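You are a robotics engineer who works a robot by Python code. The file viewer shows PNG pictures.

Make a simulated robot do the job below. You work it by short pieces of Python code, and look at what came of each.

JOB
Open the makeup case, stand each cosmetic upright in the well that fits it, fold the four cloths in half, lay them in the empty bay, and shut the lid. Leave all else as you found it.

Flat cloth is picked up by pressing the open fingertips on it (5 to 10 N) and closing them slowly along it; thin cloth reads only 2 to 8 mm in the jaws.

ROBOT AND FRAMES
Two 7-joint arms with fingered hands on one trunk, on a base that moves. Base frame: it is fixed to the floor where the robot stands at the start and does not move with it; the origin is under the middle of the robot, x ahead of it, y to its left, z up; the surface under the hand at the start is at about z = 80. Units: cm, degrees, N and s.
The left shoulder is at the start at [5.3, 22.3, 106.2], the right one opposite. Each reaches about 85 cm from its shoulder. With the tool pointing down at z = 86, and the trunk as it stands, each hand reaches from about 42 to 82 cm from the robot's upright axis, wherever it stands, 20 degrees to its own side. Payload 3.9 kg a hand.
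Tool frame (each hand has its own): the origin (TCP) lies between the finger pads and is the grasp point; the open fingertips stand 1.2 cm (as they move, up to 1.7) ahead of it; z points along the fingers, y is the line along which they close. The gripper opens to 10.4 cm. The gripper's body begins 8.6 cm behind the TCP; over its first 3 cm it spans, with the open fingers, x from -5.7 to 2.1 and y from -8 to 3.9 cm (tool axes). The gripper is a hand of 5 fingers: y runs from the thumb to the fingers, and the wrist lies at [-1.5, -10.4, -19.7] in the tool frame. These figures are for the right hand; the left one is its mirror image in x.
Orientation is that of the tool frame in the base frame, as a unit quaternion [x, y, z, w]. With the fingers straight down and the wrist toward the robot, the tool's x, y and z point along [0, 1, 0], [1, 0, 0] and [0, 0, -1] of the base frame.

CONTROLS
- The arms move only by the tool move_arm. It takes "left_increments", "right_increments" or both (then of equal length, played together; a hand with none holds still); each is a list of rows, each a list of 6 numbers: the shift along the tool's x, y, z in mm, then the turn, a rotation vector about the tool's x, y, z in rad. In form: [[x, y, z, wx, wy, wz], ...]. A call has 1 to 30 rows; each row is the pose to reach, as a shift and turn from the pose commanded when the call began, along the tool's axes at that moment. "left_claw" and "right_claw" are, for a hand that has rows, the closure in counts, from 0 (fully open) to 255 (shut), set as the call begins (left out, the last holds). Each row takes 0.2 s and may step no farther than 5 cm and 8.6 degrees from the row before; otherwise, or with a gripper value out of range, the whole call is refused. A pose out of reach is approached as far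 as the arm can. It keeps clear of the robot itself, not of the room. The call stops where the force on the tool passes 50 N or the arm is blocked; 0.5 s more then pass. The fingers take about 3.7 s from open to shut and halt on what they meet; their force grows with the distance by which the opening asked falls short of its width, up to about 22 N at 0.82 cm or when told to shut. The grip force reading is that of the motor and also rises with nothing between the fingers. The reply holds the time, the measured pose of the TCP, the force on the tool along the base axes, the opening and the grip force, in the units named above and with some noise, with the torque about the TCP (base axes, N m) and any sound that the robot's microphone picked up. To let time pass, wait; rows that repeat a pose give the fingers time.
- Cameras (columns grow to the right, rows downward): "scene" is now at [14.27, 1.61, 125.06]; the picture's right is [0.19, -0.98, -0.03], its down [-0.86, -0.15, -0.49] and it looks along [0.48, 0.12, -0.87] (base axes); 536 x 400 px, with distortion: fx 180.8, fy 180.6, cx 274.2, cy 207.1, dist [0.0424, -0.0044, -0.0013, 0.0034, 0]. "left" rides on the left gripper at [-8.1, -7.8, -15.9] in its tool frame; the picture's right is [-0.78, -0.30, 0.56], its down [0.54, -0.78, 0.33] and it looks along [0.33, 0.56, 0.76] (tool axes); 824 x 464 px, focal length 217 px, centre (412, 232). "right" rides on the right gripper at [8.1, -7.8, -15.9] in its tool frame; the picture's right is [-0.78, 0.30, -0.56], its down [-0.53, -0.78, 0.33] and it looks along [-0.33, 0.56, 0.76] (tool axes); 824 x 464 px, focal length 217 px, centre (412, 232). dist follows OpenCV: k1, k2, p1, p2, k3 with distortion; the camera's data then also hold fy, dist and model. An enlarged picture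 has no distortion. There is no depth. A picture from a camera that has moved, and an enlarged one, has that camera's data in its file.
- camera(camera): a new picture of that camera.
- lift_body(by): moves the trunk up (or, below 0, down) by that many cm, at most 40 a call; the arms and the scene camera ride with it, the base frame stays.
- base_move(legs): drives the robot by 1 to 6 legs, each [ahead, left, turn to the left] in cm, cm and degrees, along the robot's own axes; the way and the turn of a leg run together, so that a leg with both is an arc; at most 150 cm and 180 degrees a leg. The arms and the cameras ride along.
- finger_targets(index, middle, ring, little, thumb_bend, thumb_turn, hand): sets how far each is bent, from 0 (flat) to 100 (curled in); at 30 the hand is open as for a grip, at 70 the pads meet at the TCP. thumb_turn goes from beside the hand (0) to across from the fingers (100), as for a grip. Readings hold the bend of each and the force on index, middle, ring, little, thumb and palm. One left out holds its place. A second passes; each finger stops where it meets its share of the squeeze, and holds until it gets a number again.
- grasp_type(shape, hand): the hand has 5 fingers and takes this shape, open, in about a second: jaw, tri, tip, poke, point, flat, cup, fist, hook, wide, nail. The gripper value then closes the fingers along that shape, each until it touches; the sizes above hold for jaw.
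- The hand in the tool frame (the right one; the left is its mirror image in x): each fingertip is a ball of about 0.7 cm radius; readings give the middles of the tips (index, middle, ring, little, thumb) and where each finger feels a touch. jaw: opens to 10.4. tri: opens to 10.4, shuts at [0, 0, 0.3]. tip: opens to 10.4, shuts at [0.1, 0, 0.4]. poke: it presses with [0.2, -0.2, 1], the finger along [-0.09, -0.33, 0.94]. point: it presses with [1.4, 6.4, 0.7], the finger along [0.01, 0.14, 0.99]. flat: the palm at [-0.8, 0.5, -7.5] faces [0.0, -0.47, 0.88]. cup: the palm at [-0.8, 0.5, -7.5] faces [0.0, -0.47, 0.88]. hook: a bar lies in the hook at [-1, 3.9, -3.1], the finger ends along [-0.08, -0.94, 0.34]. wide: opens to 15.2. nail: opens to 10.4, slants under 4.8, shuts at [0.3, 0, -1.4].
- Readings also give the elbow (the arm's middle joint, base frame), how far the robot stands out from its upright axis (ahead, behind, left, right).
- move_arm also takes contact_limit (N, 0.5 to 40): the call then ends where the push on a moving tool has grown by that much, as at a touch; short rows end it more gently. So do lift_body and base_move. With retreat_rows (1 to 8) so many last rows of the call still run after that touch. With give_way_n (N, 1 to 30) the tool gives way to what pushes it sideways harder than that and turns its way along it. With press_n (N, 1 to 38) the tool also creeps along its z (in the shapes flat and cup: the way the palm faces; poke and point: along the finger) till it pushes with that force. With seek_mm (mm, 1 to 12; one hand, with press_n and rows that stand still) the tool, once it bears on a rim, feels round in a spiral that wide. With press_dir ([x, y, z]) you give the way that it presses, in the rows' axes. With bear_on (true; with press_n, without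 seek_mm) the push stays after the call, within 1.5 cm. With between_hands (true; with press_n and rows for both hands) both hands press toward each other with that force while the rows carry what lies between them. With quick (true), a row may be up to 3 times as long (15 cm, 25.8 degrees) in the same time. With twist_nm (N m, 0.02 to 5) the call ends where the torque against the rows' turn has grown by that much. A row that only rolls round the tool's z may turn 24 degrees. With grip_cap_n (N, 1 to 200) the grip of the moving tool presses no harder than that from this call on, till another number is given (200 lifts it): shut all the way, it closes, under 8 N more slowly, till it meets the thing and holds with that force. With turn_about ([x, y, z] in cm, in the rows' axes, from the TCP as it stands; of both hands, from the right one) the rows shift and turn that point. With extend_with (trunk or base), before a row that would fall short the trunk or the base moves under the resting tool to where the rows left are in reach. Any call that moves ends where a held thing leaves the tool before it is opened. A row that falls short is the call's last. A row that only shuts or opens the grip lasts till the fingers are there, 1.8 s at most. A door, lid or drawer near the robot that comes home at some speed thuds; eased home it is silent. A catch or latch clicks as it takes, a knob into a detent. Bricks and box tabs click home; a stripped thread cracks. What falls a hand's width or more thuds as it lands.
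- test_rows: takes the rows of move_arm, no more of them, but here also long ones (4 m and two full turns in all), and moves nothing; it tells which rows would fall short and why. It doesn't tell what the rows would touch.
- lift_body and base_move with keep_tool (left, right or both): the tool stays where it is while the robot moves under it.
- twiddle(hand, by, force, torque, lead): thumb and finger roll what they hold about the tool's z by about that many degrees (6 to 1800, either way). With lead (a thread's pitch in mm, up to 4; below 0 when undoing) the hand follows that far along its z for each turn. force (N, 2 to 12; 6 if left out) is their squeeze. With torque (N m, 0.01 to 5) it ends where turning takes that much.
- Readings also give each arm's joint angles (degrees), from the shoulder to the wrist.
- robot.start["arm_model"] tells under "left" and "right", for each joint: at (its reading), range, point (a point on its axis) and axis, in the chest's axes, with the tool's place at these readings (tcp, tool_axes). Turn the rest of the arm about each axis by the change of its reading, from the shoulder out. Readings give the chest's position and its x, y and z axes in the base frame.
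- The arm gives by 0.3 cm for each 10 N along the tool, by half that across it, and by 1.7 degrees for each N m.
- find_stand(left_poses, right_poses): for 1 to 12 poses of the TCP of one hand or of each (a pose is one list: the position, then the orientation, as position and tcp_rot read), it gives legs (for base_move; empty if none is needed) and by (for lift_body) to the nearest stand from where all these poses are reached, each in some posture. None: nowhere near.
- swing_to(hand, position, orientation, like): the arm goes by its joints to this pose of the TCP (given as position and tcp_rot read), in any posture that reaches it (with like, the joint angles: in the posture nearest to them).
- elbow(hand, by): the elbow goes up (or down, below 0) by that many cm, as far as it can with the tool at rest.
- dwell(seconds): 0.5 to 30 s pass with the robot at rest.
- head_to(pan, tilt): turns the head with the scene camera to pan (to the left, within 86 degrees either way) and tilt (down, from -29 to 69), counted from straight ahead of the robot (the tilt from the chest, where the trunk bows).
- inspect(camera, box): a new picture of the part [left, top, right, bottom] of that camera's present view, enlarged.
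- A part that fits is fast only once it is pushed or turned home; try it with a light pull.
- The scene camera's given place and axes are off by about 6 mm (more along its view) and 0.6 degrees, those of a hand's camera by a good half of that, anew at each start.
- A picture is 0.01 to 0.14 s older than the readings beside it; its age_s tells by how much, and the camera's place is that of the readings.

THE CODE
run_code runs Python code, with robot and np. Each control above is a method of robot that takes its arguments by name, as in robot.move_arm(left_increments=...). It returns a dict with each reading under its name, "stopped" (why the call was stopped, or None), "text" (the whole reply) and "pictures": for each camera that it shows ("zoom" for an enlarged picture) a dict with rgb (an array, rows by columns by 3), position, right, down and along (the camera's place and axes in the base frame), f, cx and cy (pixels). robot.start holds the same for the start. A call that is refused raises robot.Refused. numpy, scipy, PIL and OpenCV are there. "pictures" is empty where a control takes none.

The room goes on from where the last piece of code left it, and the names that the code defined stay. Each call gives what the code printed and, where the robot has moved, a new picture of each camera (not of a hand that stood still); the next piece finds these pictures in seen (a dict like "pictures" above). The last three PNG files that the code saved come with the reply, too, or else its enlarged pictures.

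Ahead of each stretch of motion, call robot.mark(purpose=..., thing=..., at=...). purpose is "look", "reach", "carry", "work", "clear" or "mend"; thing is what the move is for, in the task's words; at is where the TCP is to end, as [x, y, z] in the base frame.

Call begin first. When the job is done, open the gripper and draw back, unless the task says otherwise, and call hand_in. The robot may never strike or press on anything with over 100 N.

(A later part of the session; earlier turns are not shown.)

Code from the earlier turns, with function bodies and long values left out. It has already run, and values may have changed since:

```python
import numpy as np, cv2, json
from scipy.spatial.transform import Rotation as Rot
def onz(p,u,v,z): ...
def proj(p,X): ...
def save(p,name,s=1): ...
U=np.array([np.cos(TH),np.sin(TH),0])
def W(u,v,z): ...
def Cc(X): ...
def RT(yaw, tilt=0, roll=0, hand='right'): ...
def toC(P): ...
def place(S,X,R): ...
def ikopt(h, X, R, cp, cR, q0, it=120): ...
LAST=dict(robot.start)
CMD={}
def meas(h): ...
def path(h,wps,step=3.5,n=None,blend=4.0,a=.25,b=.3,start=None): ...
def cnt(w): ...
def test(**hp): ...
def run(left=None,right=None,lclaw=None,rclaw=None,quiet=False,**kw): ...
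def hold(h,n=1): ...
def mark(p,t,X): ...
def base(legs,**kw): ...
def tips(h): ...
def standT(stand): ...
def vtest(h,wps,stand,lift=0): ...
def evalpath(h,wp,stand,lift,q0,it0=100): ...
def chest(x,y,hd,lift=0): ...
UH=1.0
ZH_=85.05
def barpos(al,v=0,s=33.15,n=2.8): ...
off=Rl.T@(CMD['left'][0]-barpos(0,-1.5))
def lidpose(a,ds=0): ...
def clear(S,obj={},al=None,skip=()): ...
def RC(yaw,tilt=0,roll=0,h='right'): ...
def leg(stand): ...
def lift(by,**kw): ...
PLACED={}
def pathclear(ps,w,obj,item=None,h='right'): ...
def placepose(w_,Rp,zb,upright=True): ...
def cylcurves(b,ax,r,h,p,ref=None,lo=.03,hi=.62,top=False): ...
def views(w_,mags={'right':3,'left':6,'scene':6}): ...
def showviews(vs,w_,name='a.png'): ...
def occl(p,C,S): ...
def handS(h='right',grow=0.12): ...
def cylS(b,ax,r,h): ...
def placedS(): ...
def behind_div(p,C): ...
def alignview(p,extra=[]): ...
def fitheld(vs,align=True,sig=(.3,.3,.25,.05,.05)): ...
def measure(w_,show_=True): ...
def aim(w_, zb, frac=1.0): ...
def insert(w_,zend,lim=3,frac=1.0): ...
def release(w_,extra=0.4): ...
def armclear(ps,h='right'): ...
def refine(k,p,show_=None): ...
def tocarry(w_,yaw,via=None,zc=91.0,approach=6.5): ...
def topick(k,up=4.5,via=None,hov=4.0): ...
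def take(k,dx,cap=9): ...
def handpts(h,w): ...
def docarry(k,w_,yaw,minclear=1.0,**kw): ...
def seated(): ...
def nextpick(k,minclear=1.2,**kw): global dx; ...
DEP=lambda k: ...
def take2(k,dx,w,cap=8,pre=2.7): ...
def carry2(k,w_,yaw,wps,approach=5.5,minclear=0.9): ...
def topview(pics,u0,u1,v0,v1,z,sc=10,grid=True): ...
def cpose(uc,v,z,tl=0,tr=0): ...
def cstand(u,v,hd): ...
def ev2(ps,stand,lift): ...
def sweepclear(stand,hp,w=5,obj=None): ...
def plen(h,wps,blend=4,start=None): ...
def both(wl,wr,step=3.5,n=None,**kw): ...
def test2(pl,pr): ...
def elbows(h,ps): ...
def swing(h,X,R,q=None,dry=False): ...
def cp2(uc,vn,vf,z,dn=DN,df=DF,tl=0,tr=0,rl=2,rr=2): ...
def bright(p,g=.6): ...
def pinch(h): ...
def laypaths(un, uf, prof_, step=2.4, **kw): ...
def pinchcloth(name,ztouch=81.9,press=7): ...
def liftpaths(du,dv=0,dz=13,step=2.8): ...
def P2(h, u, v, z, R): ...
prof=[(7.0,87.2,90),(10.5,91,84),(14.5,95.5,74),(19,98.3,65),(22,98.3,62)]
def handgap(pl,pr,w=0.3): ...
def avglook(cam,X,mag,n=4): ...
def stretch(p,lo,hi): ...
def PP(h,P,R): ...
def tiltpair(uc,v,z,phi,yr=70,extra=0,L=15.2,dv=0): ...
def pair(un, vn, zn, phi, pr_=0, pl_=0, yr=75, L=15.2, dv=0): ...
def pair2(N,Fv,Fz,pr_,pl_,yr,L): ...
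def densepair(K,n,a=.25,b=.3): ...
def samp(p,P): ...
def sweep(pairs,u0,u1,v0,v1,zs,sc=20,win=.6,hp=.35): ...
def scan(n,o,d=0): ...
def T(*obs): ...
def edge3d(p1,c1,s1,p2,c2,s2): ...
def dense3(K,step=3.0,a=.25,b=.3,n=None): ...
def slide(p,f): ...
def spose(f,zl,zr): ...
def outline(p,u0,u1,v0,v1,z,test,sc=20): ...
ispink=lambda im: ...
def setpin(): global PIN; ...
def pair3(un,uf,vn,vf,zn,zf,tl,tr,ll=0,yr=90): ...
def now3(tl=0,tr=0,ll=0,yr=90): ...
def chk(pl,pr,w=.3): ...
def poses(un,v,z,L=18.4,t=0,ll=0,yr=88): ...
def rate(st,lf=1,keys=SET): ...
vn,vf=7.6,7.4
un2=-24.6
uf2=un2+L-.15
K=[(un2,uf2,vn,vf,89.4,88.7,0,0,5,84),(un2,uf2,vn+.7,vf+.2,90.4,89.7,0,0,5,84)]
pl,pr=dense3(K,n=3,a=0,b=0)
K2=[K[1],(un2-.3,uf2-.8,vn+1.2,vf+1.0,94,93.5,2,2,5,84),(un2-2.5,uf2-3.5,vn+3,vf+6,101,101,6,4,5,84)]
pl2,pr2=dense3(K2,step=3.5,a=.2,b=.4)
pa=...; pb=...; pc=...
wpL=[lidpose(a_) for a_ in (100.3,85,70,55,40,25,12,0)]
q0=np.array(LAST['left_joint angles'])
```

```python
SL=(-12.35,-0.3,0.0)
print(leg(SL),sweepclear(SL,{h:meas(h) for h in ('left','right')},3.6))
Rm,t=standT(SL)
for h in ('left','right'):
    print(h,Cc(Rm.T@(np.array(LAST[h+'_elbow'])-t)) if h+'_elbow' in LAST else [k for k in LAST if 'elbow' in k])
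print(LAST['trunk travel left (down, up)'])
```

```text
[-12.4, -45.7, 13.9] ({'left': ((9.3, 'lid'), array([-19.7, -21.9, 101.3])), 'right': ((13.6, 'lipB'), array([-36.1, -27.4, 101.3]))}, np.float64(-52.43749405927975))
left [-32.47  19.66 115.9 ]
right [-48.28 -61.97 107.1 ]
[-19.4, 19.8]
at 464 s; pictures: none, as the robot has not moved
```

```python
mark('reach','lid',lidpose(100.3)[0])
r=base([leg(SL)])
if not r['stopped']:
    r=lift(18.3)
    print(LAST['robot x, y, heading'])
```

```text
t 467.1 stopped: None | base [-12.37, 0.78, 0.6] chest [-11.27, 0.25, 107.75]
  left uvz [-19.58 -20.79 101.29] err [0. 0. 0.] 0.0deg F [-0.1, 0.3, 0.5] M [0.0, 0.0, -0.02] w 3.53 g 0.0 ff [0.1, 0.1, 0.0, 0.0, 0.0, 0.0]
     q [113.2, 9.8, -86.7, 89.3, 100.5, -50.7, -0.9] elbow [-33.  21. 116.]
  right uvz [-35.92 -26.48 101.24] err [0. 0. 0.] 0.0deg F [0.3, -0.6, 1.2] M [-0.03, 0.0, 0.01] w 3.5 g 0.0 ff [0.1, 0.0, 0.0, 0.1, 0.0, 0.1]
     q [88.0, 77.9, -50.5, 129.6, 133.8, -79.0, -34.5] elbow [-48. -61. 107.]
t 470.0 stopped: None | base [-12.37, 0.78, 0.6] chest [-15.2, 0.2, 126.41]
  left uvz [-19.51 -20.75 119.49] err [0. 0. 0.] 0.0deg F [-0.2, 0.2, 0.5] M [0.01, 0.0, 0.0] w 3.53 g 0.1 ff [0.0, 0.0, 0.0, 0.1, 0.0, 0.0]
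     q [84.3, 2.3, -60.4, 80.3, 80.0, -72.4, -9.2] elbow [-35.  16. 124.]
  right uvz [-35.94 -26.45 119.48] err [0. 0. 0.] 0.0deg F [0.1, -0.6, 0.8] M [0.01, 0.0, -0.01] w 3.5 g 0.0 ff [0.0, 0.0, 0.1, 0.1, 0.0, 0.1]
     q [59.3, 64.1, -27.3, 123.1, 123.5, -89.9, -29.8] elbow [-46. -58. 120.]
[0.9999, 0.0127, -0.0025] [-37.8, 1.4]
[-12.37, 0.78, 0.6]
at 470 s; pictures: scene, right, left
```

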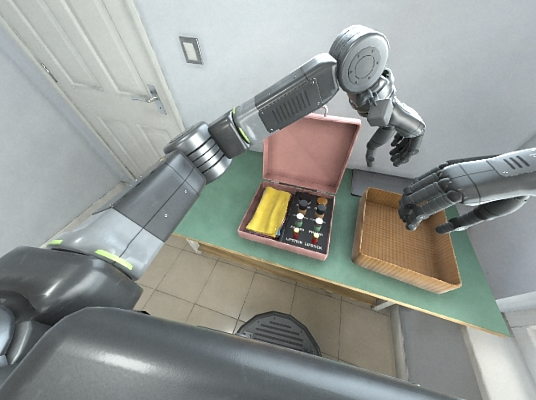

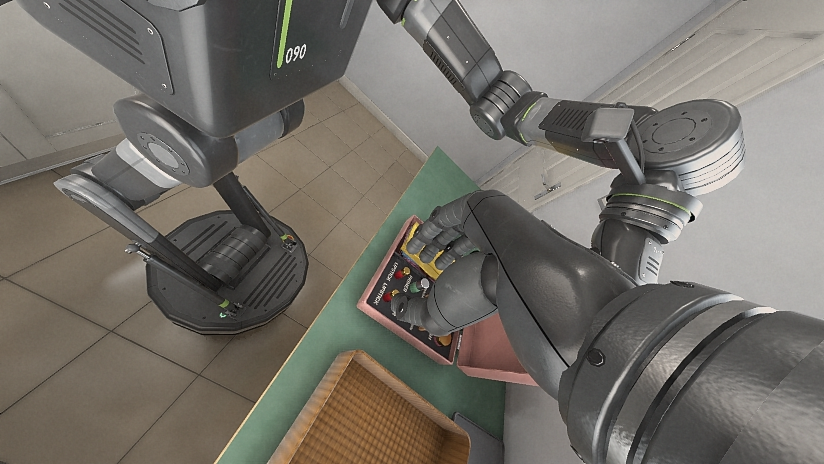

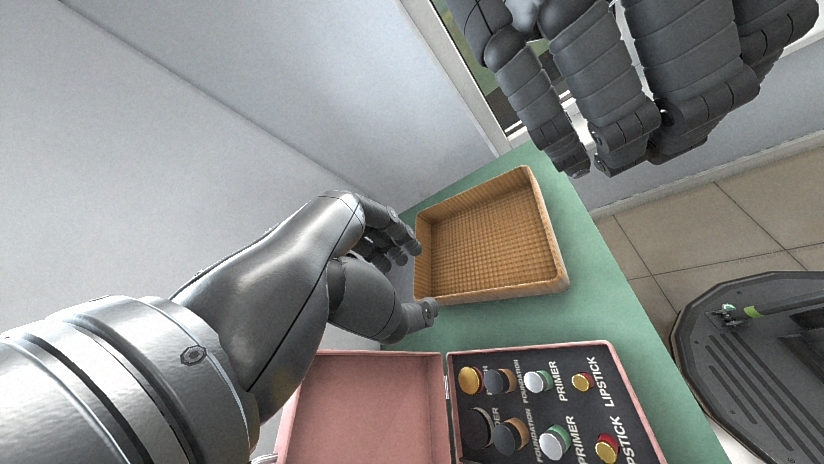

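```python
Xg,Rg=lidpose(100.3,.15)
Xp=Xg-Rg[:,2]*6.5+Rg[:,1]*0.3
pl=path('left',[(Xp,Rg)],step=4.0)
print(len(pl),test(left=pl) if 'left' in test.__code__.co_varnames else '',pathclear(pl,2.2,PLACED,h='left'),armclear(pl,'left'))
print(Cc(Xg),Cc(Xp),max(np.degrees(Rot.from_matrix(a_[1]@b_[1].T).magnitude()) for a_,b_ in zip(pl[1:],pl[:-1])))
print(handgap(pl,[CMD['right']]*len(pl)).min())
# clearance of the hand to the lid on the final approach, for several offsets and pitches
for roll in (40,46,52.6):
  for dy in (0,.3,.5):
    R_=RT(-5,0,roll,'left');X_=barpos(100.3,-1.5,33.3)+R_@off+R_[:,1]*dy
    print(roll,dy,[clear(place(handpts('left',2.2),X_-R_[:,2]*d,R_))[0] for d in (5,4,3,2,1,0)])
```

```text
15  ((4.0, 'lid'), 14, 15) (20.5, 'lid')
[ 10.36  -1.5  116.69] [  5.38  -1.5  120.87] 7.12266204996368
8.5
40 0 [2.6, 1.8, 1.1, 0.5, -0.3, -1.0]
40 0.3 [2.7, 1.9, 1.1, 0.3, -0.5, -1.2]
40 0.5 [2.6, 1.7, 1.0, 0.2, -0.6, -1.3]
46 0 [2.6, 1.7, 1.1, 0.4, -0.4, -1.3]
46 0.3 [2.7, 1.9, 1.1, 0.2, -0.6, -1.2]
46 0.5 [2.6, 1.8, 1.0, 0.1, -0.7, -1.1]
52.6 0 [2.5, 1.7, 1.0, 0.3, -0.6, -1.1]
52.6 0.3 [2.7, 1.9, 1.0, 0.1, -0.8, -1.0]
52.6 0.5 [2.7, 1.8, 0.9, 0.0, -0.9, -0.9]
at 470 s; pictures: none, as the robot has not moved
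```

```python
def lidsn(X,al):
    C=toC(np.atleast_2d(X));a=np.radians(al);du=C[:,0]-UH;dz=C[:,2]-ZH_
    return np.c_[-du*np.cos(a)+dz*np.sin(a),C[:,1],du*np.sin(a)+dz*np.cos(a)]
def lidclr(X,R,w,al,sb=33.3):
    S=place(handpts('left',w),X,R);C=lidsn(S[:,:3],al)
    d=np.maximum(np.maximum(np.array([0,-17.4,0])-C,C-np.array([30.1,17.4,5.6])),0);sh=(np.linalg.norm(d,axis=1)-S[:,3]).min()
    b=(np.hypot(C[:,0]-sb,C[:,2]-2.8)-S[:,3]-.55).min()
    return round(float(sh),1),round(float(b),1)
for roll in (40,46,52.6):
  for dy in (0,.3):
    R_=RT(-5,0,roll,'left');X_=barpos(100.3,-1.5,33.3)+R_@off+R_[:,1]*dy
    print(roll,dy,[lidclr(X_-R_[:,2]*d,R_,2.2,100.3) for d in (5,4,3,2,1,0)])
print((tips('left')-meas('left')[0])@meas('left')[1])
```

```text
40 0 [(3.7, 2.7), (2.9, 1.9), (2.2, 1.1), (1.5, 0.5), (0.9, 0.4), (0.3, 0.5)]
40 0.3 [(3.8, 2.9), (3.1, 2.0), (2.4, 1.1), (1.8, 0.5), (1.1, 0.3), (0.5, 0.5)]
46 0 [(3.3, 2.7), (2.5, 1.9), (1.9, 1.1), (1.3, 0.5), (0.8, 0.4), (0.2, 0.5)]
46 0.3 [(3.4, 2.9), (2.7, 2.0), (2.1, 1.1), (1.6, 0.5), (1.0, 0.3), (0.5, 0.5)]
52.6 0 [(2.8, 2.7), (2.1, 1.9), (1.6, 1.1), (1.2, 0.5), (0.7, 0.4), (0.2, 0.5)]
52.6 0.3 [(3.0, 2.9), (2.4, 2.0), (1.9, 1.1), (1.4, 0.5), (1.0, 0.3), (0.5, 0.5)]
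[[-0.59  2.55  0.39]
 [ 1.07  2.5   0.37]
 [ 2.83  2.62  0.05]
 [ 4.22  2.67 -1.1 ]
 [-0.02 -2.6   0.34]]
at 470 s; pictures: none, as the robot has not moved
```

```python
print(test(left=pl))
if test(left=pl).startswith('every'):
    mark('reach','lid',Xp)
    r=run(left=pl,lclaw=cnt(2.2))
    pa=avglook('left',barpos(100.3,0,33.3),2.0,2);pb=avglook('scene',barpos(100.3,0,33.3),5,2);pc=avglook('right',barpos(100.3,0,33.3),3,2)
    from PIL import Image,ImageDraw
    def over(p,pts,name,sc=1.5):
        im=Image.fromarray(np.asarray(p['rgb']).astype('uint8')).resize((int(p['rgb'].shape[1]*sc),int(p['rgb'].shape[0]*sc)),Image.LANCZOS);d=ImageDraw.Draw(im)
        for X in pts:
            x,y=np.ravel(proj(p,X))[:2];x=(x+.5)*sc;y=(y+.5)*sc;d.ellipse([x-2,y-2,x+2,y+2],fill=(255,0,0))
        im.save(name)
    P_=[barpos(100.3,v_,33.3) for v_ in (-4,-2,0,2,4)]+[barpos(100.3,v_,30.1,0) for v_ in (-17,-12,-8,-4,0,4,8,12,17)]
    over(pa,P_,'a.png');over(pb,P_,'b.png');over(pc,P_,'c.png')
```

```text
every row is in reach
t 473.4 stopped: None | base [-12.38, 0.78, 0.6] chest [-15.18, 0.24, 126.39]
  left uvz [  5.34  -1.49 120.99] err [-0.04  0.01  0.12] 0.4deg F [-0.3, 0.2, 0.1] M [-0.03, 0.0, -0.04] w 2.39 g 0.0 ff [0.1, 0.0, 0.0, 0.1, 0.1, 0.0]
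     q [63.5, 6.0, -47.9, 74.7, -15.1, -48.9, 55.4] elbow [-38.  18. 113.]
   * left joints allow a turn about the tool's z of : [50.0, -90.0]
at 473 s; pictures: scene, left, a.png, b.png, c.png
```

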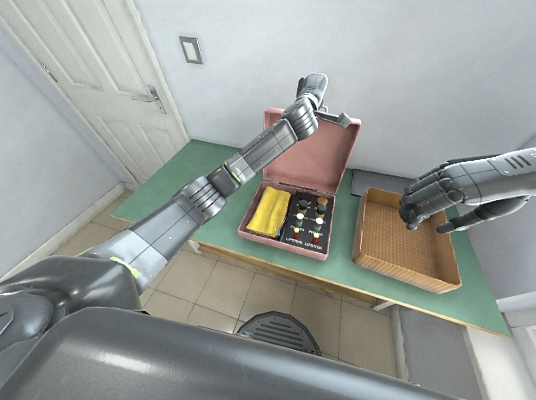

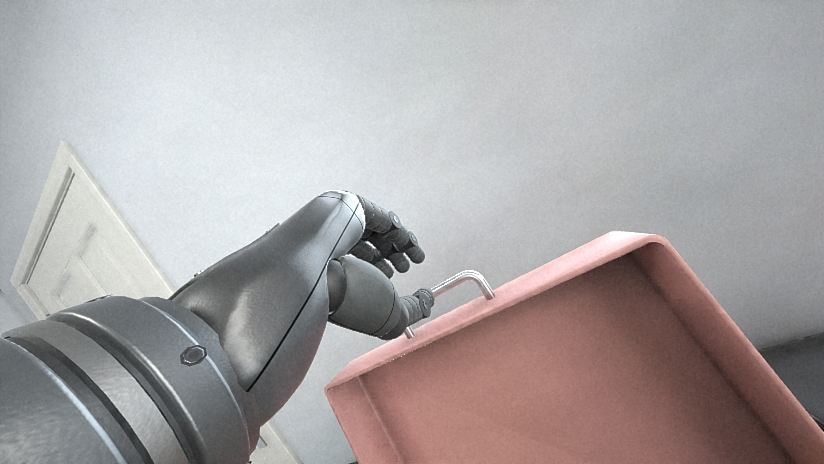

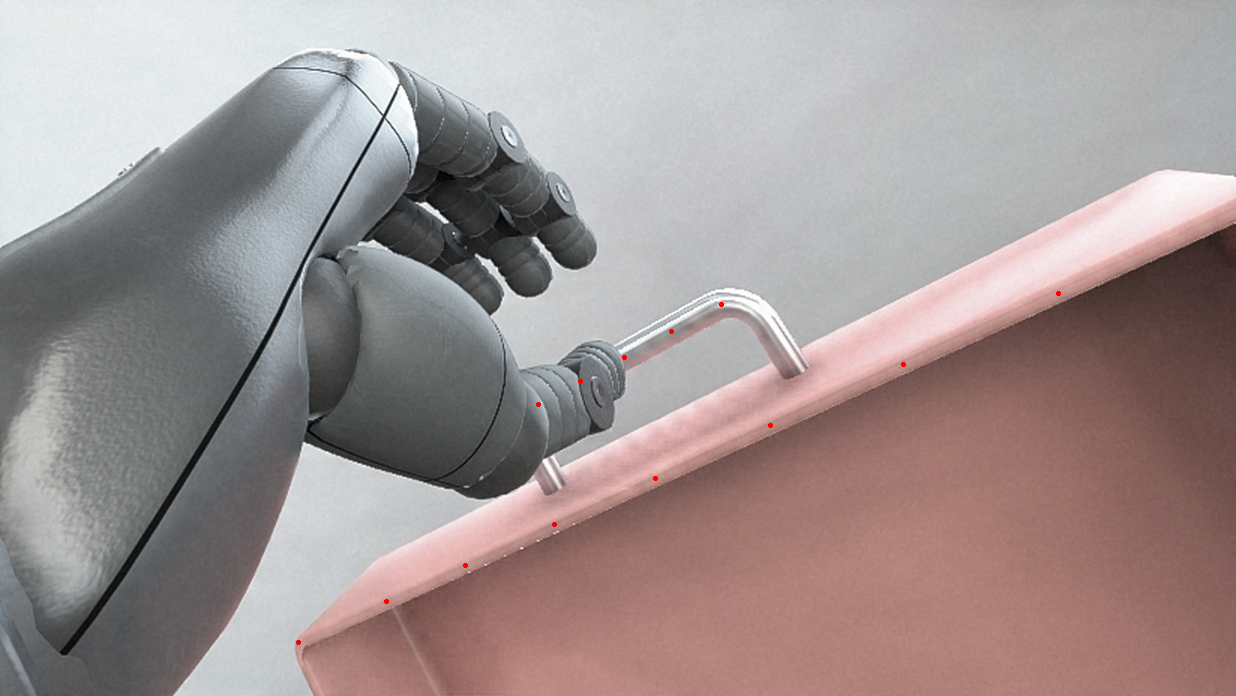

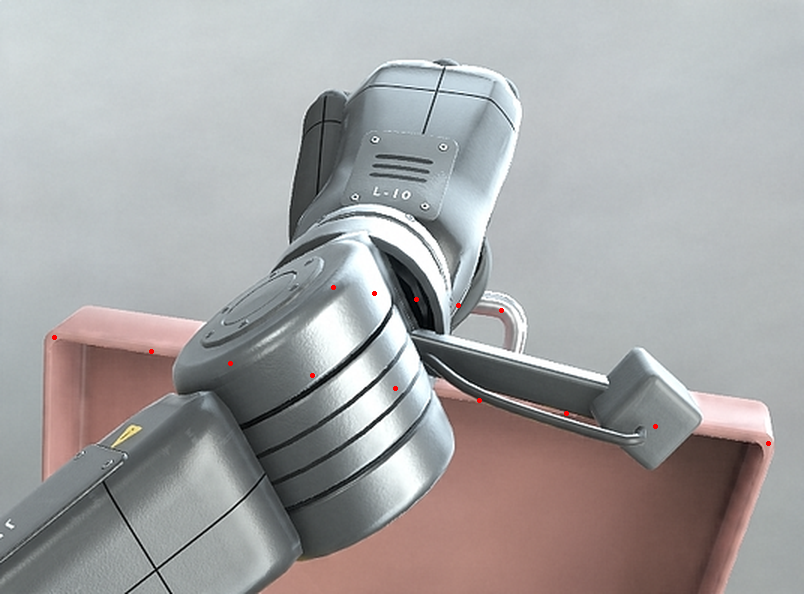

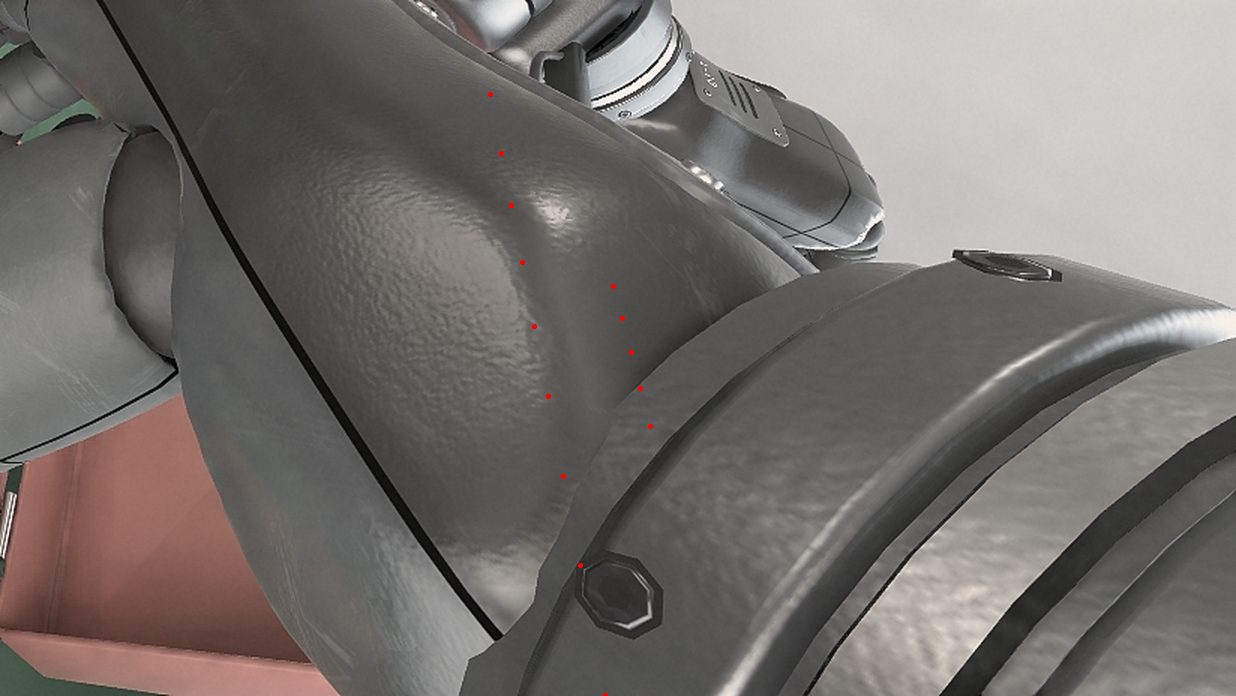

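```python
Xt=Xg+Rg[:,1]*0.2
pl=path('left',[(Xt,Rg)],step=1.0,a=.15,b=.35)
mark('reach','lid',Xt)
r=run(left=pl,contact_limit=5)
if not r['stopped']:
    r=run(left=hold('left',4),lclaw=255,grip_cap_n=10)
    print((tips('left')-meas('left')[0])@meas('left')[1]);print([ (k,LAST[k]) for k in LAST if 'left' in k and 'touch' in k])
pa=avglook('left',meas('left')[0],2.5,2);save(pa,'a.png',1.3)
```

```text
t 476.5 stopped: None | base [-12.38, 0.78, 0.6] chest [-15.16, 0.23, 126.39]
  left uvz [ 10.43  -1.49 117.06] err [-0.05  0.02  0.21] 0.2deg F [-0.2, 0.3, 0.2] M [-0.03, 0.02, -0.05] w 2.39 g 0.1 ff [0.1, 0.0, 0.1, 0.0, 0.0, 0.0]
     q [65.4, -0.2, -46.7, 55.1, -23.5, -36.2, 62.3] elbow [-37.  15. 114.]
   * left joints allow a turn about the tool's z of : [40.0, -60.0]
t 478.9 stopped: None | base [-12.37, 0.78, 0.6] chest [-15.16, 0.2, 126.39]
  left uvz [ 10.46  -1.5  117.05] err [-0.02 -0.    0.2 ] 0.4deg F [1.2, -0.9, 1.5] M [0.11, 0.03, -0.05] w 0.0 g 9.8 ff [5.4, 2.0, 0.8, 3.2, 8.9, 0.0]
     q [65.4, -0.2, -46.8, 55.0, -23.5, -36.2, 62.2] elbow [-37.  15. 114.]
   * left_mean force : [0.73, -0.09, 0.94]
   * left_touch : [[-0.6, 0.41, -0.23], [1.11, 0.19, -0.21], [2.77, 0.39, -0.28], [4.31, 0.36, -0.87], [-0.12, -0.48, -0.43]]
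   * right_mean force : [0.3, -0.75, 1.45]
   * left joints allow a turn about the tool's z of : [40.0, -60.0]
[[-0.43  0.53  0.39]
 [ 1.03  0.31  0.3 ]
 [ 2.88  0.96 -0.06]
 [ 4.29  0.69 -1.19]
 [ 0.08 -0.87  0.26]]
[('left_touch', [[-0.6, 0.41, -0.23], [1.11, 0.19, -0.21], [2.77, 0.39, -0.28], [4.31, 0.36, -0.87], [-0.12, -0.48, -0.43]])]
at 479 s; pictures: scene, left, a.png
```

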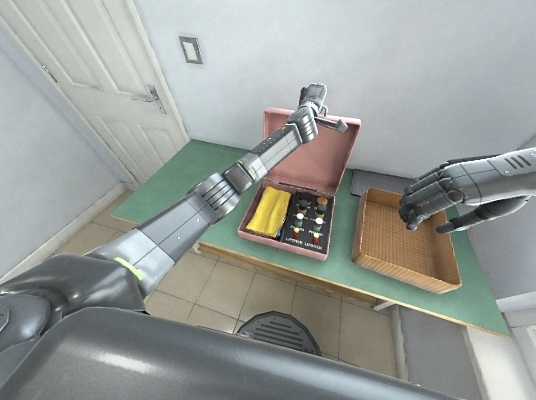

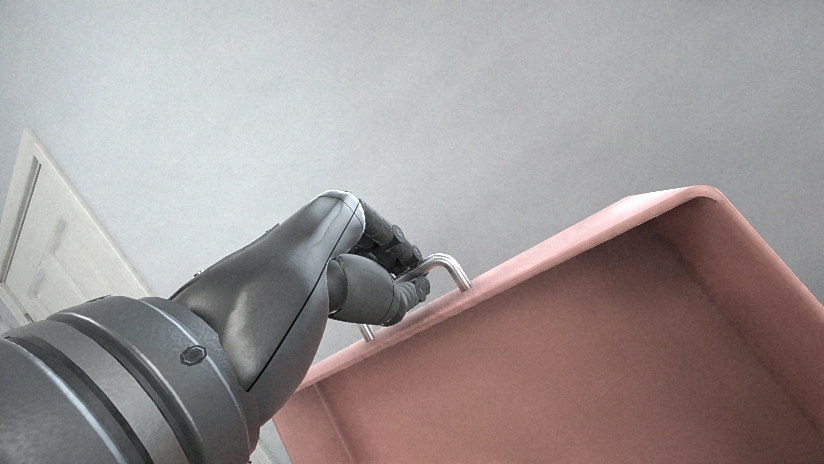

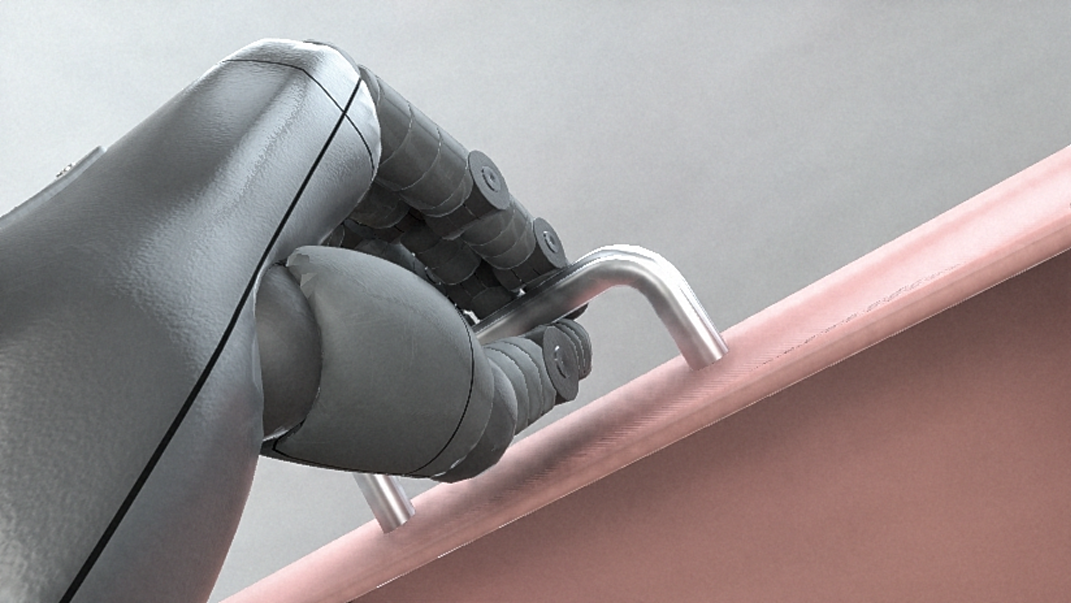

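```python
def barnow():
    X,R=meas('left');B=X-R@off;C=Cc(B);du=C[0]-UH;dz=C[2]-ZH_
    rad=np.hypot(du,dz);return round(float(np.degrees(np.arctan2(dz,-du)-np.arcsin(2.8/rad))),1),round(float(np.sqrt(rad**2-2.8**2)),2)
print(barnow())
Xc,Rc_=CMD['left'];d0=Xc-lidpose(100.3,0)[0]
dsf=lambda a_:float(np.interp(a_,[0,55,80,100.3],[0,-.05,-.15,0]))
def lidp(a_):
    X,R=lidpose(a_,dsf(a_));return (X+d0*np.clip((a_-80)/20.3,0,1),R)
allp=[lidp(a_) for a_ in np.linspace(100.3,0,29)[1:]]
print(test(left=allp))
n=11;pl=[lidp(100.3-(100.3-55)*t) for t in prof(n,.3,.25)]
print(max(np.linalg.norm(a_[0]-b_[0]) for a_,b_ in zip(pl[1:],pl[:-1])),handgap(allp,[CMD['right']]*len(allp)).min())
if test(left=allp).startswith('every'):
    mark('work','lid',lidp(0)[0])
    r=run(left=pl)
    print(barnow())
```

```text
(100.4, 33.68)
every row is in reach
3.068919880939595 10.2
t 481.6 stopped: None | base [-12.37, 0.78, 0.6] chest [-15.25, 0.25, 126.35]
  left uvz [-15.1   -1.51 113.06] err [ 0.03 -0.01 -0.  ] 0.4deg F [0.3, -0.2, -2.0] M [0.1, -0.03, -0.04] w 0.0 g 9.8 ff [4.1, 0.0, 0.0, 2.8, 9.3, 0.0]
     q [42.7, 17.9, -53.6, 121.1, -18.7, -79.1, 53.7] elbow [-46.  24. 104.]
   * left_touch : [[-0.53, 0.12, -0.11], None, None, [4.3, 0.42, -1.01], [-0.03, -0.52, -0.55]]
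   * left joints allow a turn about the tool's z of : [290.0, -70.0]
(55.0, 33.08)
at 482 s; pictures: scene, left
```

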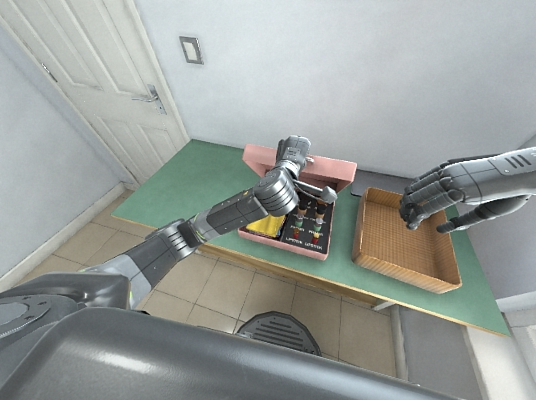

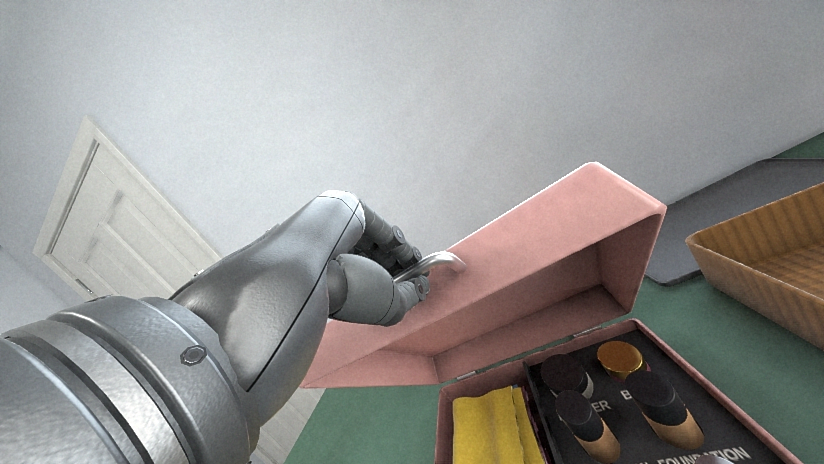

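```python
n=14;pl=[lidp(55-(55-2.5)*t) for t in prof(n,.2,.45)]
print(test(left=pl))
r=run(left=pl)
print(barnow())
if not r['stopped'] and np.linalg.norm(LAST['left_contact_force'])<10:
    pl=[lidp(a_) for a_ in (1.9,1.3,.8,.4,0,-.2,-.2)]
    r=run(left=pl,contact_limit=7)
    print(barnow(),[ (k,LAST[k]) for k in LAST if 'sound' in k])
pa=avglook('left',W(-29,-3,86),1.5,2);save(pa,'a.png',1.3)
```

```text
every row is in reach
t 484.9 stopped: None | base [-12.37, 0.78, 0.6] chest [-15.27, 0.32, 126.37]
  left uvz [-31.2   -1.49  88.65] err [ 0.23 -0.01  0.06] 0.6deg F [7.3, 0.2, -1.4] M [0.15, -0.02, -0.02] w 0.0 g 9.4 ff [5.2, 2.9, 0.0, 4.5, 9.2, 0.0]
     q [9.9, 29.2, -74.6, 115.0, -65.5, -70.1, 88.1] elbow [-64.  28.  97.]
   * left_touch : [[-0.6, 0.38, -0.39], [0.96, 0.1, -0.31], None, [4.33, 0.28, -0.99], [0.0, -0.57, -0.49]]
   * left joints allow a turn about the tool's z of : [220.0, -70.0]
(2.6, 32.93)
t 487.0 stopped: stopped in row 7 (left hand): the force on the tool changed by as much as was asked; the commanded pose now lies on the row's line, as far along as the tool got | base [-12.38, 0.78, 0.6] chest [-15.32, 0.3, 126.3]
  left uvz [-31.22  -1.49  87.56] err [0. 0. 0.] 0.0deg F [3.7, 0.0, -0.6] M [0.13, -0.01, -0.05] w 0.0 g 10.0 ff [4.3, 2.6, 0.0, 3.8, 7.9, 0.0]
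     q [10.2, 29.0, -75.6, 112.8, -66.9, -70.1, 90.2] elbow [-64.  28.  97.]
   * left_touch : [[-0.64, 0.33, -0.5], [1.1, 0.07, -0.19], None, [4.26, 0.23, -1.01], [-0.03, -0.6, -0.54]]
   * left joints allow a turn about the tool's z of : [300.0, -70.0]
   * stopped in row 7 (left hand) : the force on the tool changed by as much as was asked; the commanded pose now lies on the row's line, as far along as the tool got
(0.7, 32.83) []
at 487 s; pictures: scene, left, a.png
```

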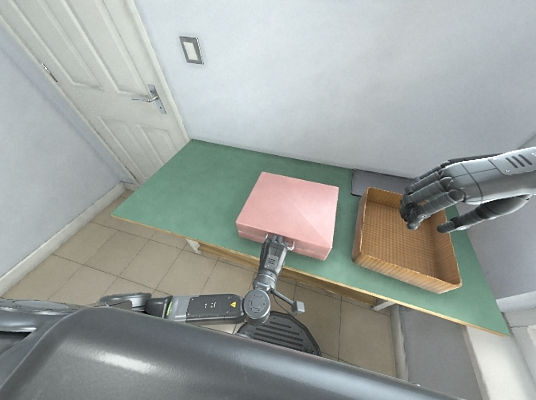

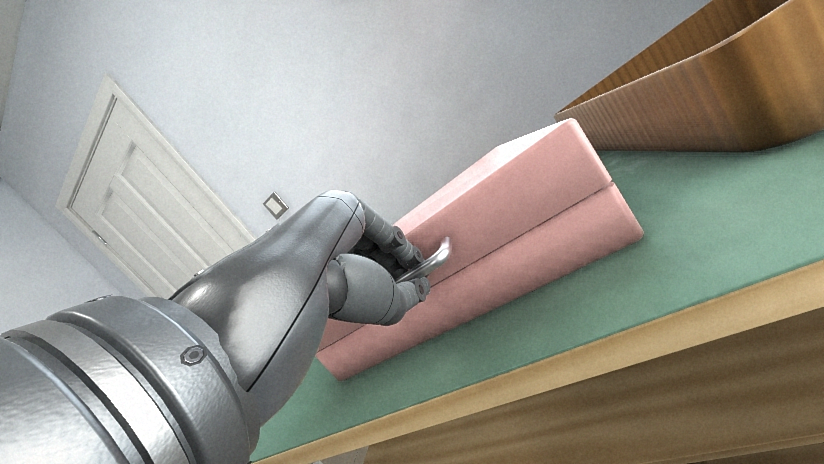

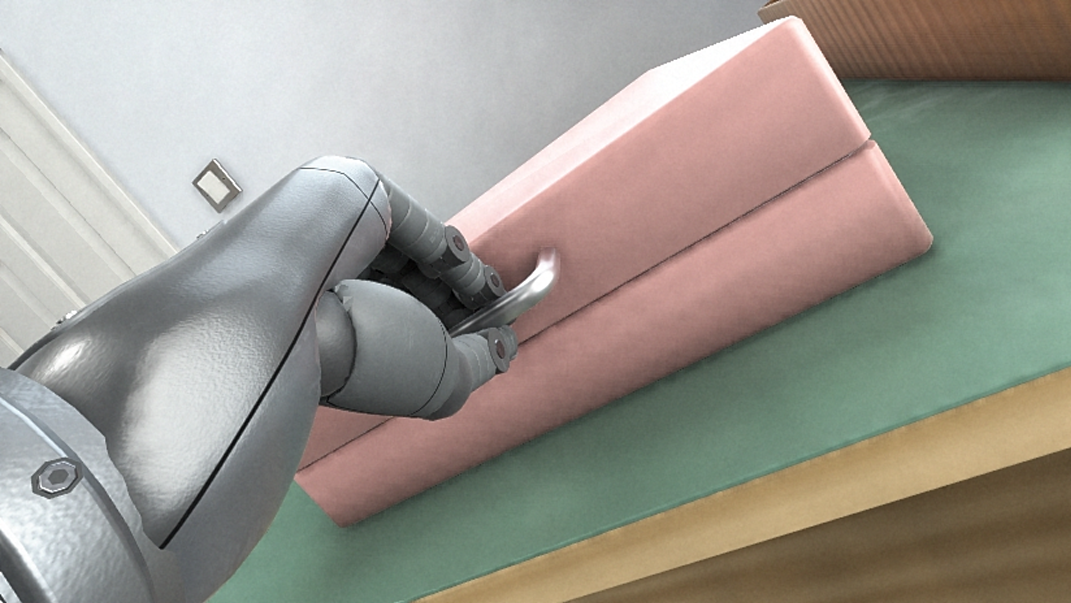

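```python
res=[]
for h,yaw,tl,stands in (('right',84,-12,[(-48.5,8,-5),(-48.5,10,0),(-48.5,12,8),(-48.5,14,16)]),('right',84,0,[(-48.5,10,0),(-48.5,14,16)]),
                        ('left',83,12,[(-48.5,-31,-5),(-48.5,-28,-12),(-48.5,-28,0)]),('right',-83,12,[(-49.0,-7.6,5)])):
    for st_ in stands:
        R_=RC(yaw,tl,0,h)
        vs=(-25.2,-10,6,21.9) if yaw>0 else (-58.1,-42,-26,-10.9)
        wp=[(W(u_,v_,81.6),R_) for u_,v_ in zip((19.35,19.35,19.2,17.8),vs)]
        m,e,d,qs,els=evalpath(h,wp,cstand(*st_),0,np.array(LAST[h+'_joint angles']))
        print(h,yaw,tl,st_,'margin %.0f err %.1f torso %.1f'%(m,e,d),qs[0].round(0),qs[-1].round(0),Cc(els[0]).round(0),Cc(els[-1]).round(0),'z.u %.2f'%(R_[:,2]@U))
```

```text
right 84 -12 (-48.5, 8, -5) margin 2 err 3.3 torso 17.5 [  91.   18.  -51.   11.   91.  -83. -105.] [ 93. -21. -71.   4. 100. -58. -76.] [-14. -25. 104.] [-14.  -4. 103.] z.u 0.21
right 84 -12 (-48.5, 10, 0) margin 10 err 0.0 torso 20.3 [  90.   26.  -55.   12.   96.  -86. -106.] [ 90. -10. -77.  28.  96. -57. -58.] [-13. -25. 103.] [-11.  -5. 102.] z.u 0.21
right 84 -12 (-48.5, 12, 8) margin 32 err 0.0 torso 24.6 [ 84.  48. -62.  34. 108. -83. -99.] [ 88.  11. -77.  53.  90. -56. -44.] [-14. -29. 101.] [ -8.  -9. 101.] z.u 0.21
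right 84 -12 (-48.5, 14, 16) margin 32 err 0.0 torso 27.4 [ 77.  63. -57.  41. 111. -83. -99.] [ 84.  28. -73.  69.  86. -57. -37.] [-14. -29. 101.] [ -5. -11.  99.] z.u 0.21
right 84 0 (-48.5, 10, 0) margin 2 err 7.2 torso 16.0 [ 102.    8.  -61.    4.   94.  -94. -120.] [ 90. -15. -65.  15.  93. -66. -62.] [-12. -24. 104.] [-13.   1. 106.] z.u 0.00
right 84 0 (-48.5, 14, 16) margin 2 err 60.8 torso 12.7 [  92.   45.  -55.    4.   94.  -98. -109.] [ 109.  -21.  -69.    4.  105.  -98. -116.] [ -8. -22. 103.] [-13.  15. 112.] z.u 0.00
left 83 12 (-48.5, -31, -5) margin 9 err 0.0 torso 22.8 [  89.    1.  -80.   46.   41. -106.  131.] [ 93.  56. -92.  60.  52. -76. 103.] [ -9. -13. 101.] [-19.  15. 104.] z.u 0.21
left 83 12 (-48.5, -28, -12) margin 4 err 0.0 torso 16.4 [  67.  -14.   -8.   53.  -42. -111.  100.] [ 61.  13.  41.  71. -46. -83.  45.] [-13. -21.  91.] [-11.  -4.  88.] z.u 0.21
left 83 12 (-48.5, -28, 0) margin 4 err 0.0 torso 17.8 [ 92. -19. -86.  17.  45. -96. 123.] [ 95.  46. -94.  58.  53. -78. 106.] [-13. -19. 103.] [-19.  16. 104.] z.u 0.21
right -83 12 (-49.0, -7.6, 5) margin 17 err 0.0 torso 20.4 [ 79.  49. -62.  56.  35. -84.  96.] [ 100.   -3. -108.   44.   70.  -98.  139.] [-18. -51.  99.] [ -9. -23. 106.] z.u 0.21
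at 487 s; pictures: none, as the robot has not moved
```

```python
for st_ in [(-49.3,12,8),(-49.3,12,13),(-49.3,6,10),(-49.3,9,16)]:
  for lf in (0,5):
    for tl in (-10,-14):
        R_=RC(88,tl,0,'right')
        wp=[(W(u_,v_,81.6),R_) for u_,v_ in zip((19.35,19.35,19.2,17.8),(-25.2,-10,6,21.9))]
        m,e,d,qs,els=evalpath('right',wp,cstand(*st_),lf,np.array(LAST['right_joint angles']))
        print(st_,lf,tl,'margin %.0f err %.1f'%(m,e),qs[0].round(0),Cc(els[0]).round(0),Cc(els[-1]).round(0),vtest('right',wp,cstand(*st_),0)[:20] if 0 else '')
pb=avglook('scene',W(15,-28,81),5,3);save(bright(pb,.8),'b.png',2)
```

```text
(-49.3, 12, 8) 0 -10 margin 5 err 0.3 [  89.   33.  -10.    7.   53.  -94. -114.] [-11. -23. 104.] [ -9.  -7. 100.] 
(-49.3, 12, 8) 0 -14 margin 24 err 0.0 [  86.   44.  -61.   26.  107.  -86. -107.] [-13. -27. 102.] [ -8.  -9. 100.] 
(-49.3, 12, 8) 5 -10 margin 10 err 6.6 [  81.   36.  -45.   12.   90.  -86. -113.] [-11. -20. 109.] [-10.  -4. 104.] 
(-49.3, 12, 8) 5 -14 margin 5 err 0.5 [  83.   35.  -53.    7.   99.  -84. -118.] [-12. -23. 106.] [-10.  -6. 103.] 
(-49.3, 12, 13) 0 -10 margin 25 err 0.0 [  86.   50.  -64.   27.  110.  -88. -105.] [-12. -27. 102.] [ -7.  -9. 100.] 
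(-49.3, 12, 13) 0 -14 margin 32 err 0.0 [  81.   55.  -60.   37.  110.  -83. -103.] [-14. -29. 101.] [ -7. -10. 100.] 
(-49.3, 12, 13) 5 -10 margin 5 err 0.4 [  82.   40.  -46.    7.   93.  -88. -116.] [-11. -23. 106.] [ -8.  -7. 102.] 
(-49.3, 12, 13) 5 -14 margin 21 err 0.0 [  76.   47.  -53.   23.  104.  -83. -111.] [-13. -26. 104.] [ -8.  -9. 102.] 
(-49.3, 6, 10) 0 -10 margin 22 err 0.0 [ 85.  47. -65.  39. 110. -82. -94.] [-13. -33. 101.] [ -8.  -7. 102.] 
(-49.3, 6, 10) 0 -14 margin 26 err 0.0 [ 81.  50. -61.  47. 108. -78. -93.] [-15. -35. 100.] [ -8.  -9. 101.] 
(-49.3, 6, 10) 5 -10 margin 5 err 0.1 [  78.   40.  -58.   26.  104.  -82. -102.] [-13. -30. 104.] [-12.  -1. 106.] 
(-49.3, 6, 10) 5 -14 margin 20 err 0.0 [  74.   44.  -56.   37.  105.  -77. -100.] [-14. -33. 103.] [-10.  -6. 104.] 
(-49.3, 9, 16) 0 -10 margin 32 err 0.0 [ 81.  59. -62.  42. 112. -83. -96.] [-13. -32. 101.] [ -5. -10. 100.] 
(-49.3, 9, 16) 0 -14 margin 35 err 0.0 [ 75.  62. -56.  49. 111. -80. -96.] [-15. -33. 100.] [ -6. -11. 100.] 
(-49.3, 9, 16) 5 -10 margin 29 err 0.0 [  74.   52.  -56.   31.  108.  -83. -103.] [-13. -30. 104.] [ -7.  -8. 103.] 
(-49.3, 9, 16) 5 -14 margin 37 err 0.0 [  68.   56.  -51.   40.  107.  -78. -102.] [-14. -31. 103.] [ -7. -10. 102.]
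at 487 s; pictures: b.png
```

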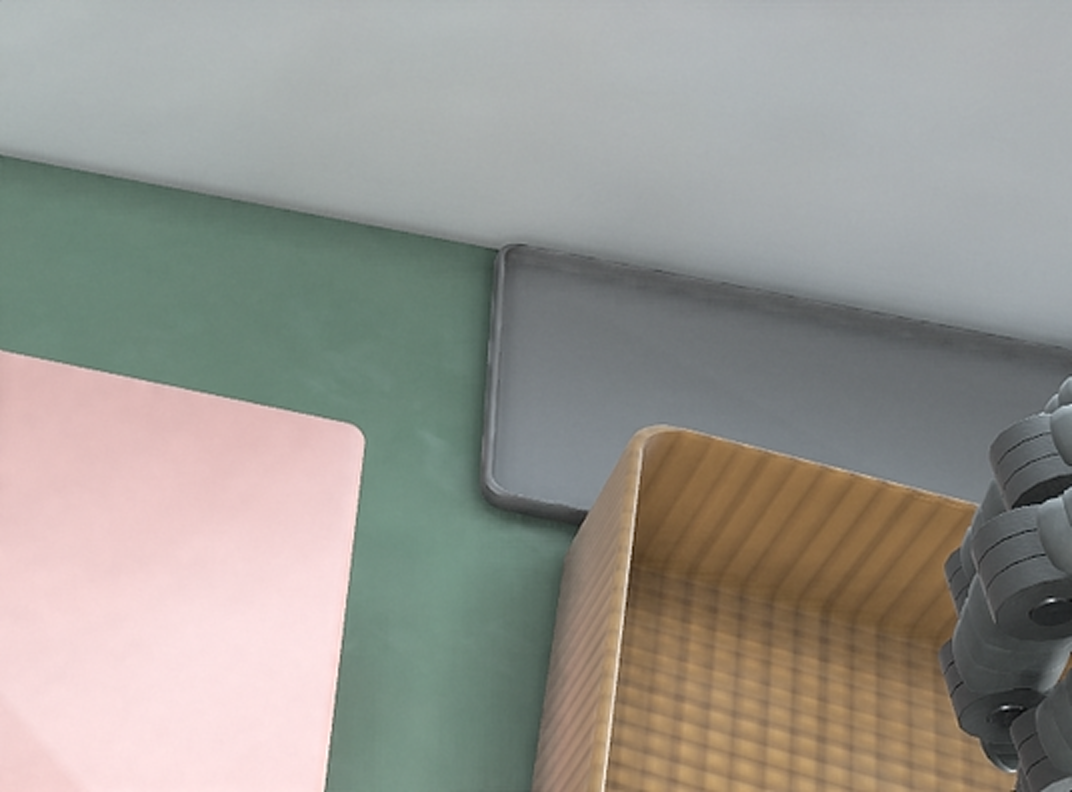

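```python
for x,y in ((499,258),(492,370),(485,480),(520,244),(800,293),(1060,347),(520,499),(570,510)): print((x,y),Cc(onz(pb,x/2,y/2,81.1)))
print('case corner',Cc(onz(pb,365/2,426/2,90.7)),'basket corner',Cc(onz(pb,645/2,425/2,88.4)))
X,R=meas('left')
X1=X-R[:,1]*0.5
ST=cstand(-49.3,8,15)
Rrest=RT(-10,0,25,'left')
plo=path('left',[(X1,R)],n=4,a=0,b=.4)
plr=path('left',[(X1-R[:,2]*7,R),(W(-39,7,103),RT(-7,0,38,'left')),(W(-38,22,117),Rrest)],start=(X1,R),step=4.0,blend=5)
print(test(left=plo+plr),len(plr))
print([clear(place(handpts('left',2.2),*p_),{},al=0)[0] for p_ in plr])
print(elbows('left',plr))
Rm,t=standT(ST);print(leg(ST),[Cc(Rm.T@(p_-t)).round(1) for p_ in (plr[-1][0],meas('right')[0])])
```

```text
(499, 258) [ 26.22 -25.07  81.1 ]
(492, 370) [ 16.97 -25.07  81.1 ]
(485, 480) [  8.83 -25.06  81.1 ]
(520, 244) [ 27.79 -26.14  81.1 ]
(800, 293) [ 28.13 -40.78  81.1 ]
(1060, 347) [ 27.73 -53.66  81.1 ]
(520, 499) [  8.04 -26.75  81.1 ]
(570, 510) [  8.02 -29.1   81.1 ]
case corner [  0.41 -17.27  90.7 ] basket corner [  6.74 -29.75  88.4 ]
left hand would fall short: row 10, 11, 12, 13, 14, 15, 16, 17, 18 (row 10: the arm would meet the robot's body; short by 3.1 cm and 2.0 degrees; the last pose is in reach with the trunk moved by -15.0 cm; with extend_with the robot looks for a place from which the rows are in reach) 14
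[-0.2, 1.3, 3.8, 6.5, 9.1, 11.9, 14.7, 16.9, 19.0, 21.2, 23.3, 25.1, 26.3, 26.9]
((21.8, 'case'), np.float64(36.5))
[19.9, 13.2, 9.4] [array([-26.2,  42.7, 117. ]), array([-16.2,  -4.8, 119.5])]
at 487 s; pictures: scene
```

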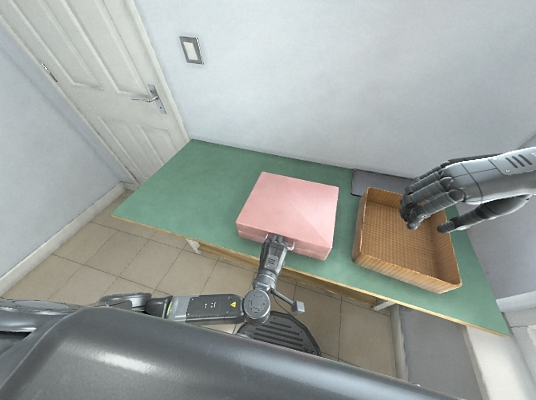

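```python
for rl_ in (45,35):
    Rrest=RT(-5,0,rl_,'left')
    plr=path('left',[(X1-R[:,2]*5.0,R),(W(-31,2,100),RT(-5,0,(45+rl_)/2,'left')),(W(-26,20,115),Rrest)],start=(X1,R),step=4.0,blend=3.5,a=.35)
    print(test(left=plo+plr),len(plr))
    print([clear(place(handpts('left',2.2),*p_),{},al=0) for p_ in plr][:8])
    print(elbows('left',plr),Cc(Rm.T@(plr[-1][0]-t)).round(1))
    cp,cR=chest(*ST,1);X_,R_=Rm.T@(plr[-1][0]-t)-[0,0,18],Rm.T@Rrest
    q,e,pts=ikopt('left',X_,R_,cp,cR,np.array(LAST['left_joint angles']),150);print(q.round(0),e,Cc((pts@cR.T+cp)[3]).round(0))
```

```text
left hand would fall short: row 12, 13, 14, 15, 16, 17, 18 (row 12: joint 4 at its end (1 is at the shoulder); short by 1.0 cm and 0.0 degrees; the last pose is in reach with the trunk moved by -20.0 cm; with extend_with the robot looks for a place from which the rows are in reach) 14
[(-0.3, 'lid'), (0.9, 'lid'), (2.2, 'lid'), (3.5, 'lid'), (5.6, 'lid'), (7.5, 'lid'), (9.7, 'lid'), (11.9, 'lid')]
((21.7, 'case'), np.float64(5.4)) [-14.   42.7 115. ]
[ 38.  93. -43. 142.  -7. -59.  95.] 12.855108279096093 [-57.  63. 109.]
left hand would fall short: row 12, 13, 14, 15, 16, 17, 18 (row 12: joint 4 at its end (1 is at the shoulder); short by 2.9 cm and 1.0 degrees; the last pose is in reach with the trunk moved by -10.0 cm; with extend_with the robot looks for a place from which the rows are in reach) 14
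[(-0.3, 'lid'), (0.9, 'lid'), (2.2, 'lid'), (3.6, 'lid'), (5.7, 'lid'), (7.6, 'lid'), (9.9, 'lid'), (12.1, 'lid')]
((21.7, 'case'), np.float64(5.6)) [-14.   42.7 115. ]
[ 37.  88. -29. 142.  21. -62.  77.] 10.145379203623287 [-56.  63. 106.]
at 487 s; pictures: scene
```

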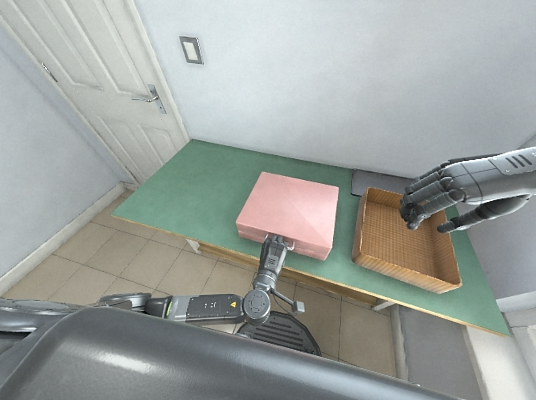

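```python
for rl_,pe in ((45,(-12,17,113)),(35,(-14,17,113)),(45,(-14,22,112))):
    Rrest=RT(-5,0,rl_,'left')
    plr=path('left',[(X1-R[:,2]*5.0,R),(W(-29,1,98),RT(-5,0,(45+rl_)/2,'left')),(W(*pe),Rrest)],start=(X1,R),step=4.2,blend=3.5,a=.35)
    print(test(left=plo+plr),len(plr))
    print([clear(place(handpts('left',2.2),*p_),{},al=0) for p_ in plr][:9])
    print(elbows('left',plr),Cc(Rm.T@(plr[-1][0]-t)).round(1))
    cp,cR=chest(*ST,3);X_,R_=Rm.T@(plr[-1][0]-t)-[0,0,16],Rm.T@Rrest
    q,e,pts=ikopt('left',X_,R_,cp,cR,np.array(LAST['left_joint angles']),150);print(q.round(0),e,Cc((pts@cR.T+cp)[3]).round(0))
```

```text
every row is in reach 14
[(-0.3, 'lid'), (1.0, 'lid'), (2.1, 'lid'), (3.1, 'lid'), (4.1, 'lid'), (6.2, 'lid'), (8.4, 'lid'), (10.6, 'lid'), (12.8, 'lid')]
((21.8, 'case'), np.float64(0.0)) [  0.3  42.1 113. ]
[ 49.  54. -46. 128.   1. -60.  65.] 3.43313326119123e-14 [-43.  59.  95.]
every row is in reach 14
[(-0.3, 'lid'), (1.0, 'lid'), (2.1, 'lid'), (3.0, 'lid'), (4.1, 'lid'), (6.1, 'lid'), (8.4, 'lid'), (10.6, 'lid'), (12.9, 'lid')]
((21.7, 'case'), np.float64(0.0)) [ -1.7  41.7 113. ]
[ 62.  58. -54. 130.  17. -67.  64.] 1.0439307261867309e-14 [-42.  61. 100.]
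every row is in reach 15
[(-0.3, 'lid'), (0.9, 'lid'), (2.0, 'lid'), (2.7, 'lid'), (3.8, 'lid'), (5.5, 'lid'), (7.5, 'lid'), (9.4, 'lid'), (11.2, 'lid')]
((21.7, 'case'), np.float64(0.0)) [ -2.5  46.7 112. ]
[ 42.  66. -41. 129.   1. -50.  70.] 2.1316065059229768e-14 [-49.  62.  98.]
at 487 s; pictures: scene
```

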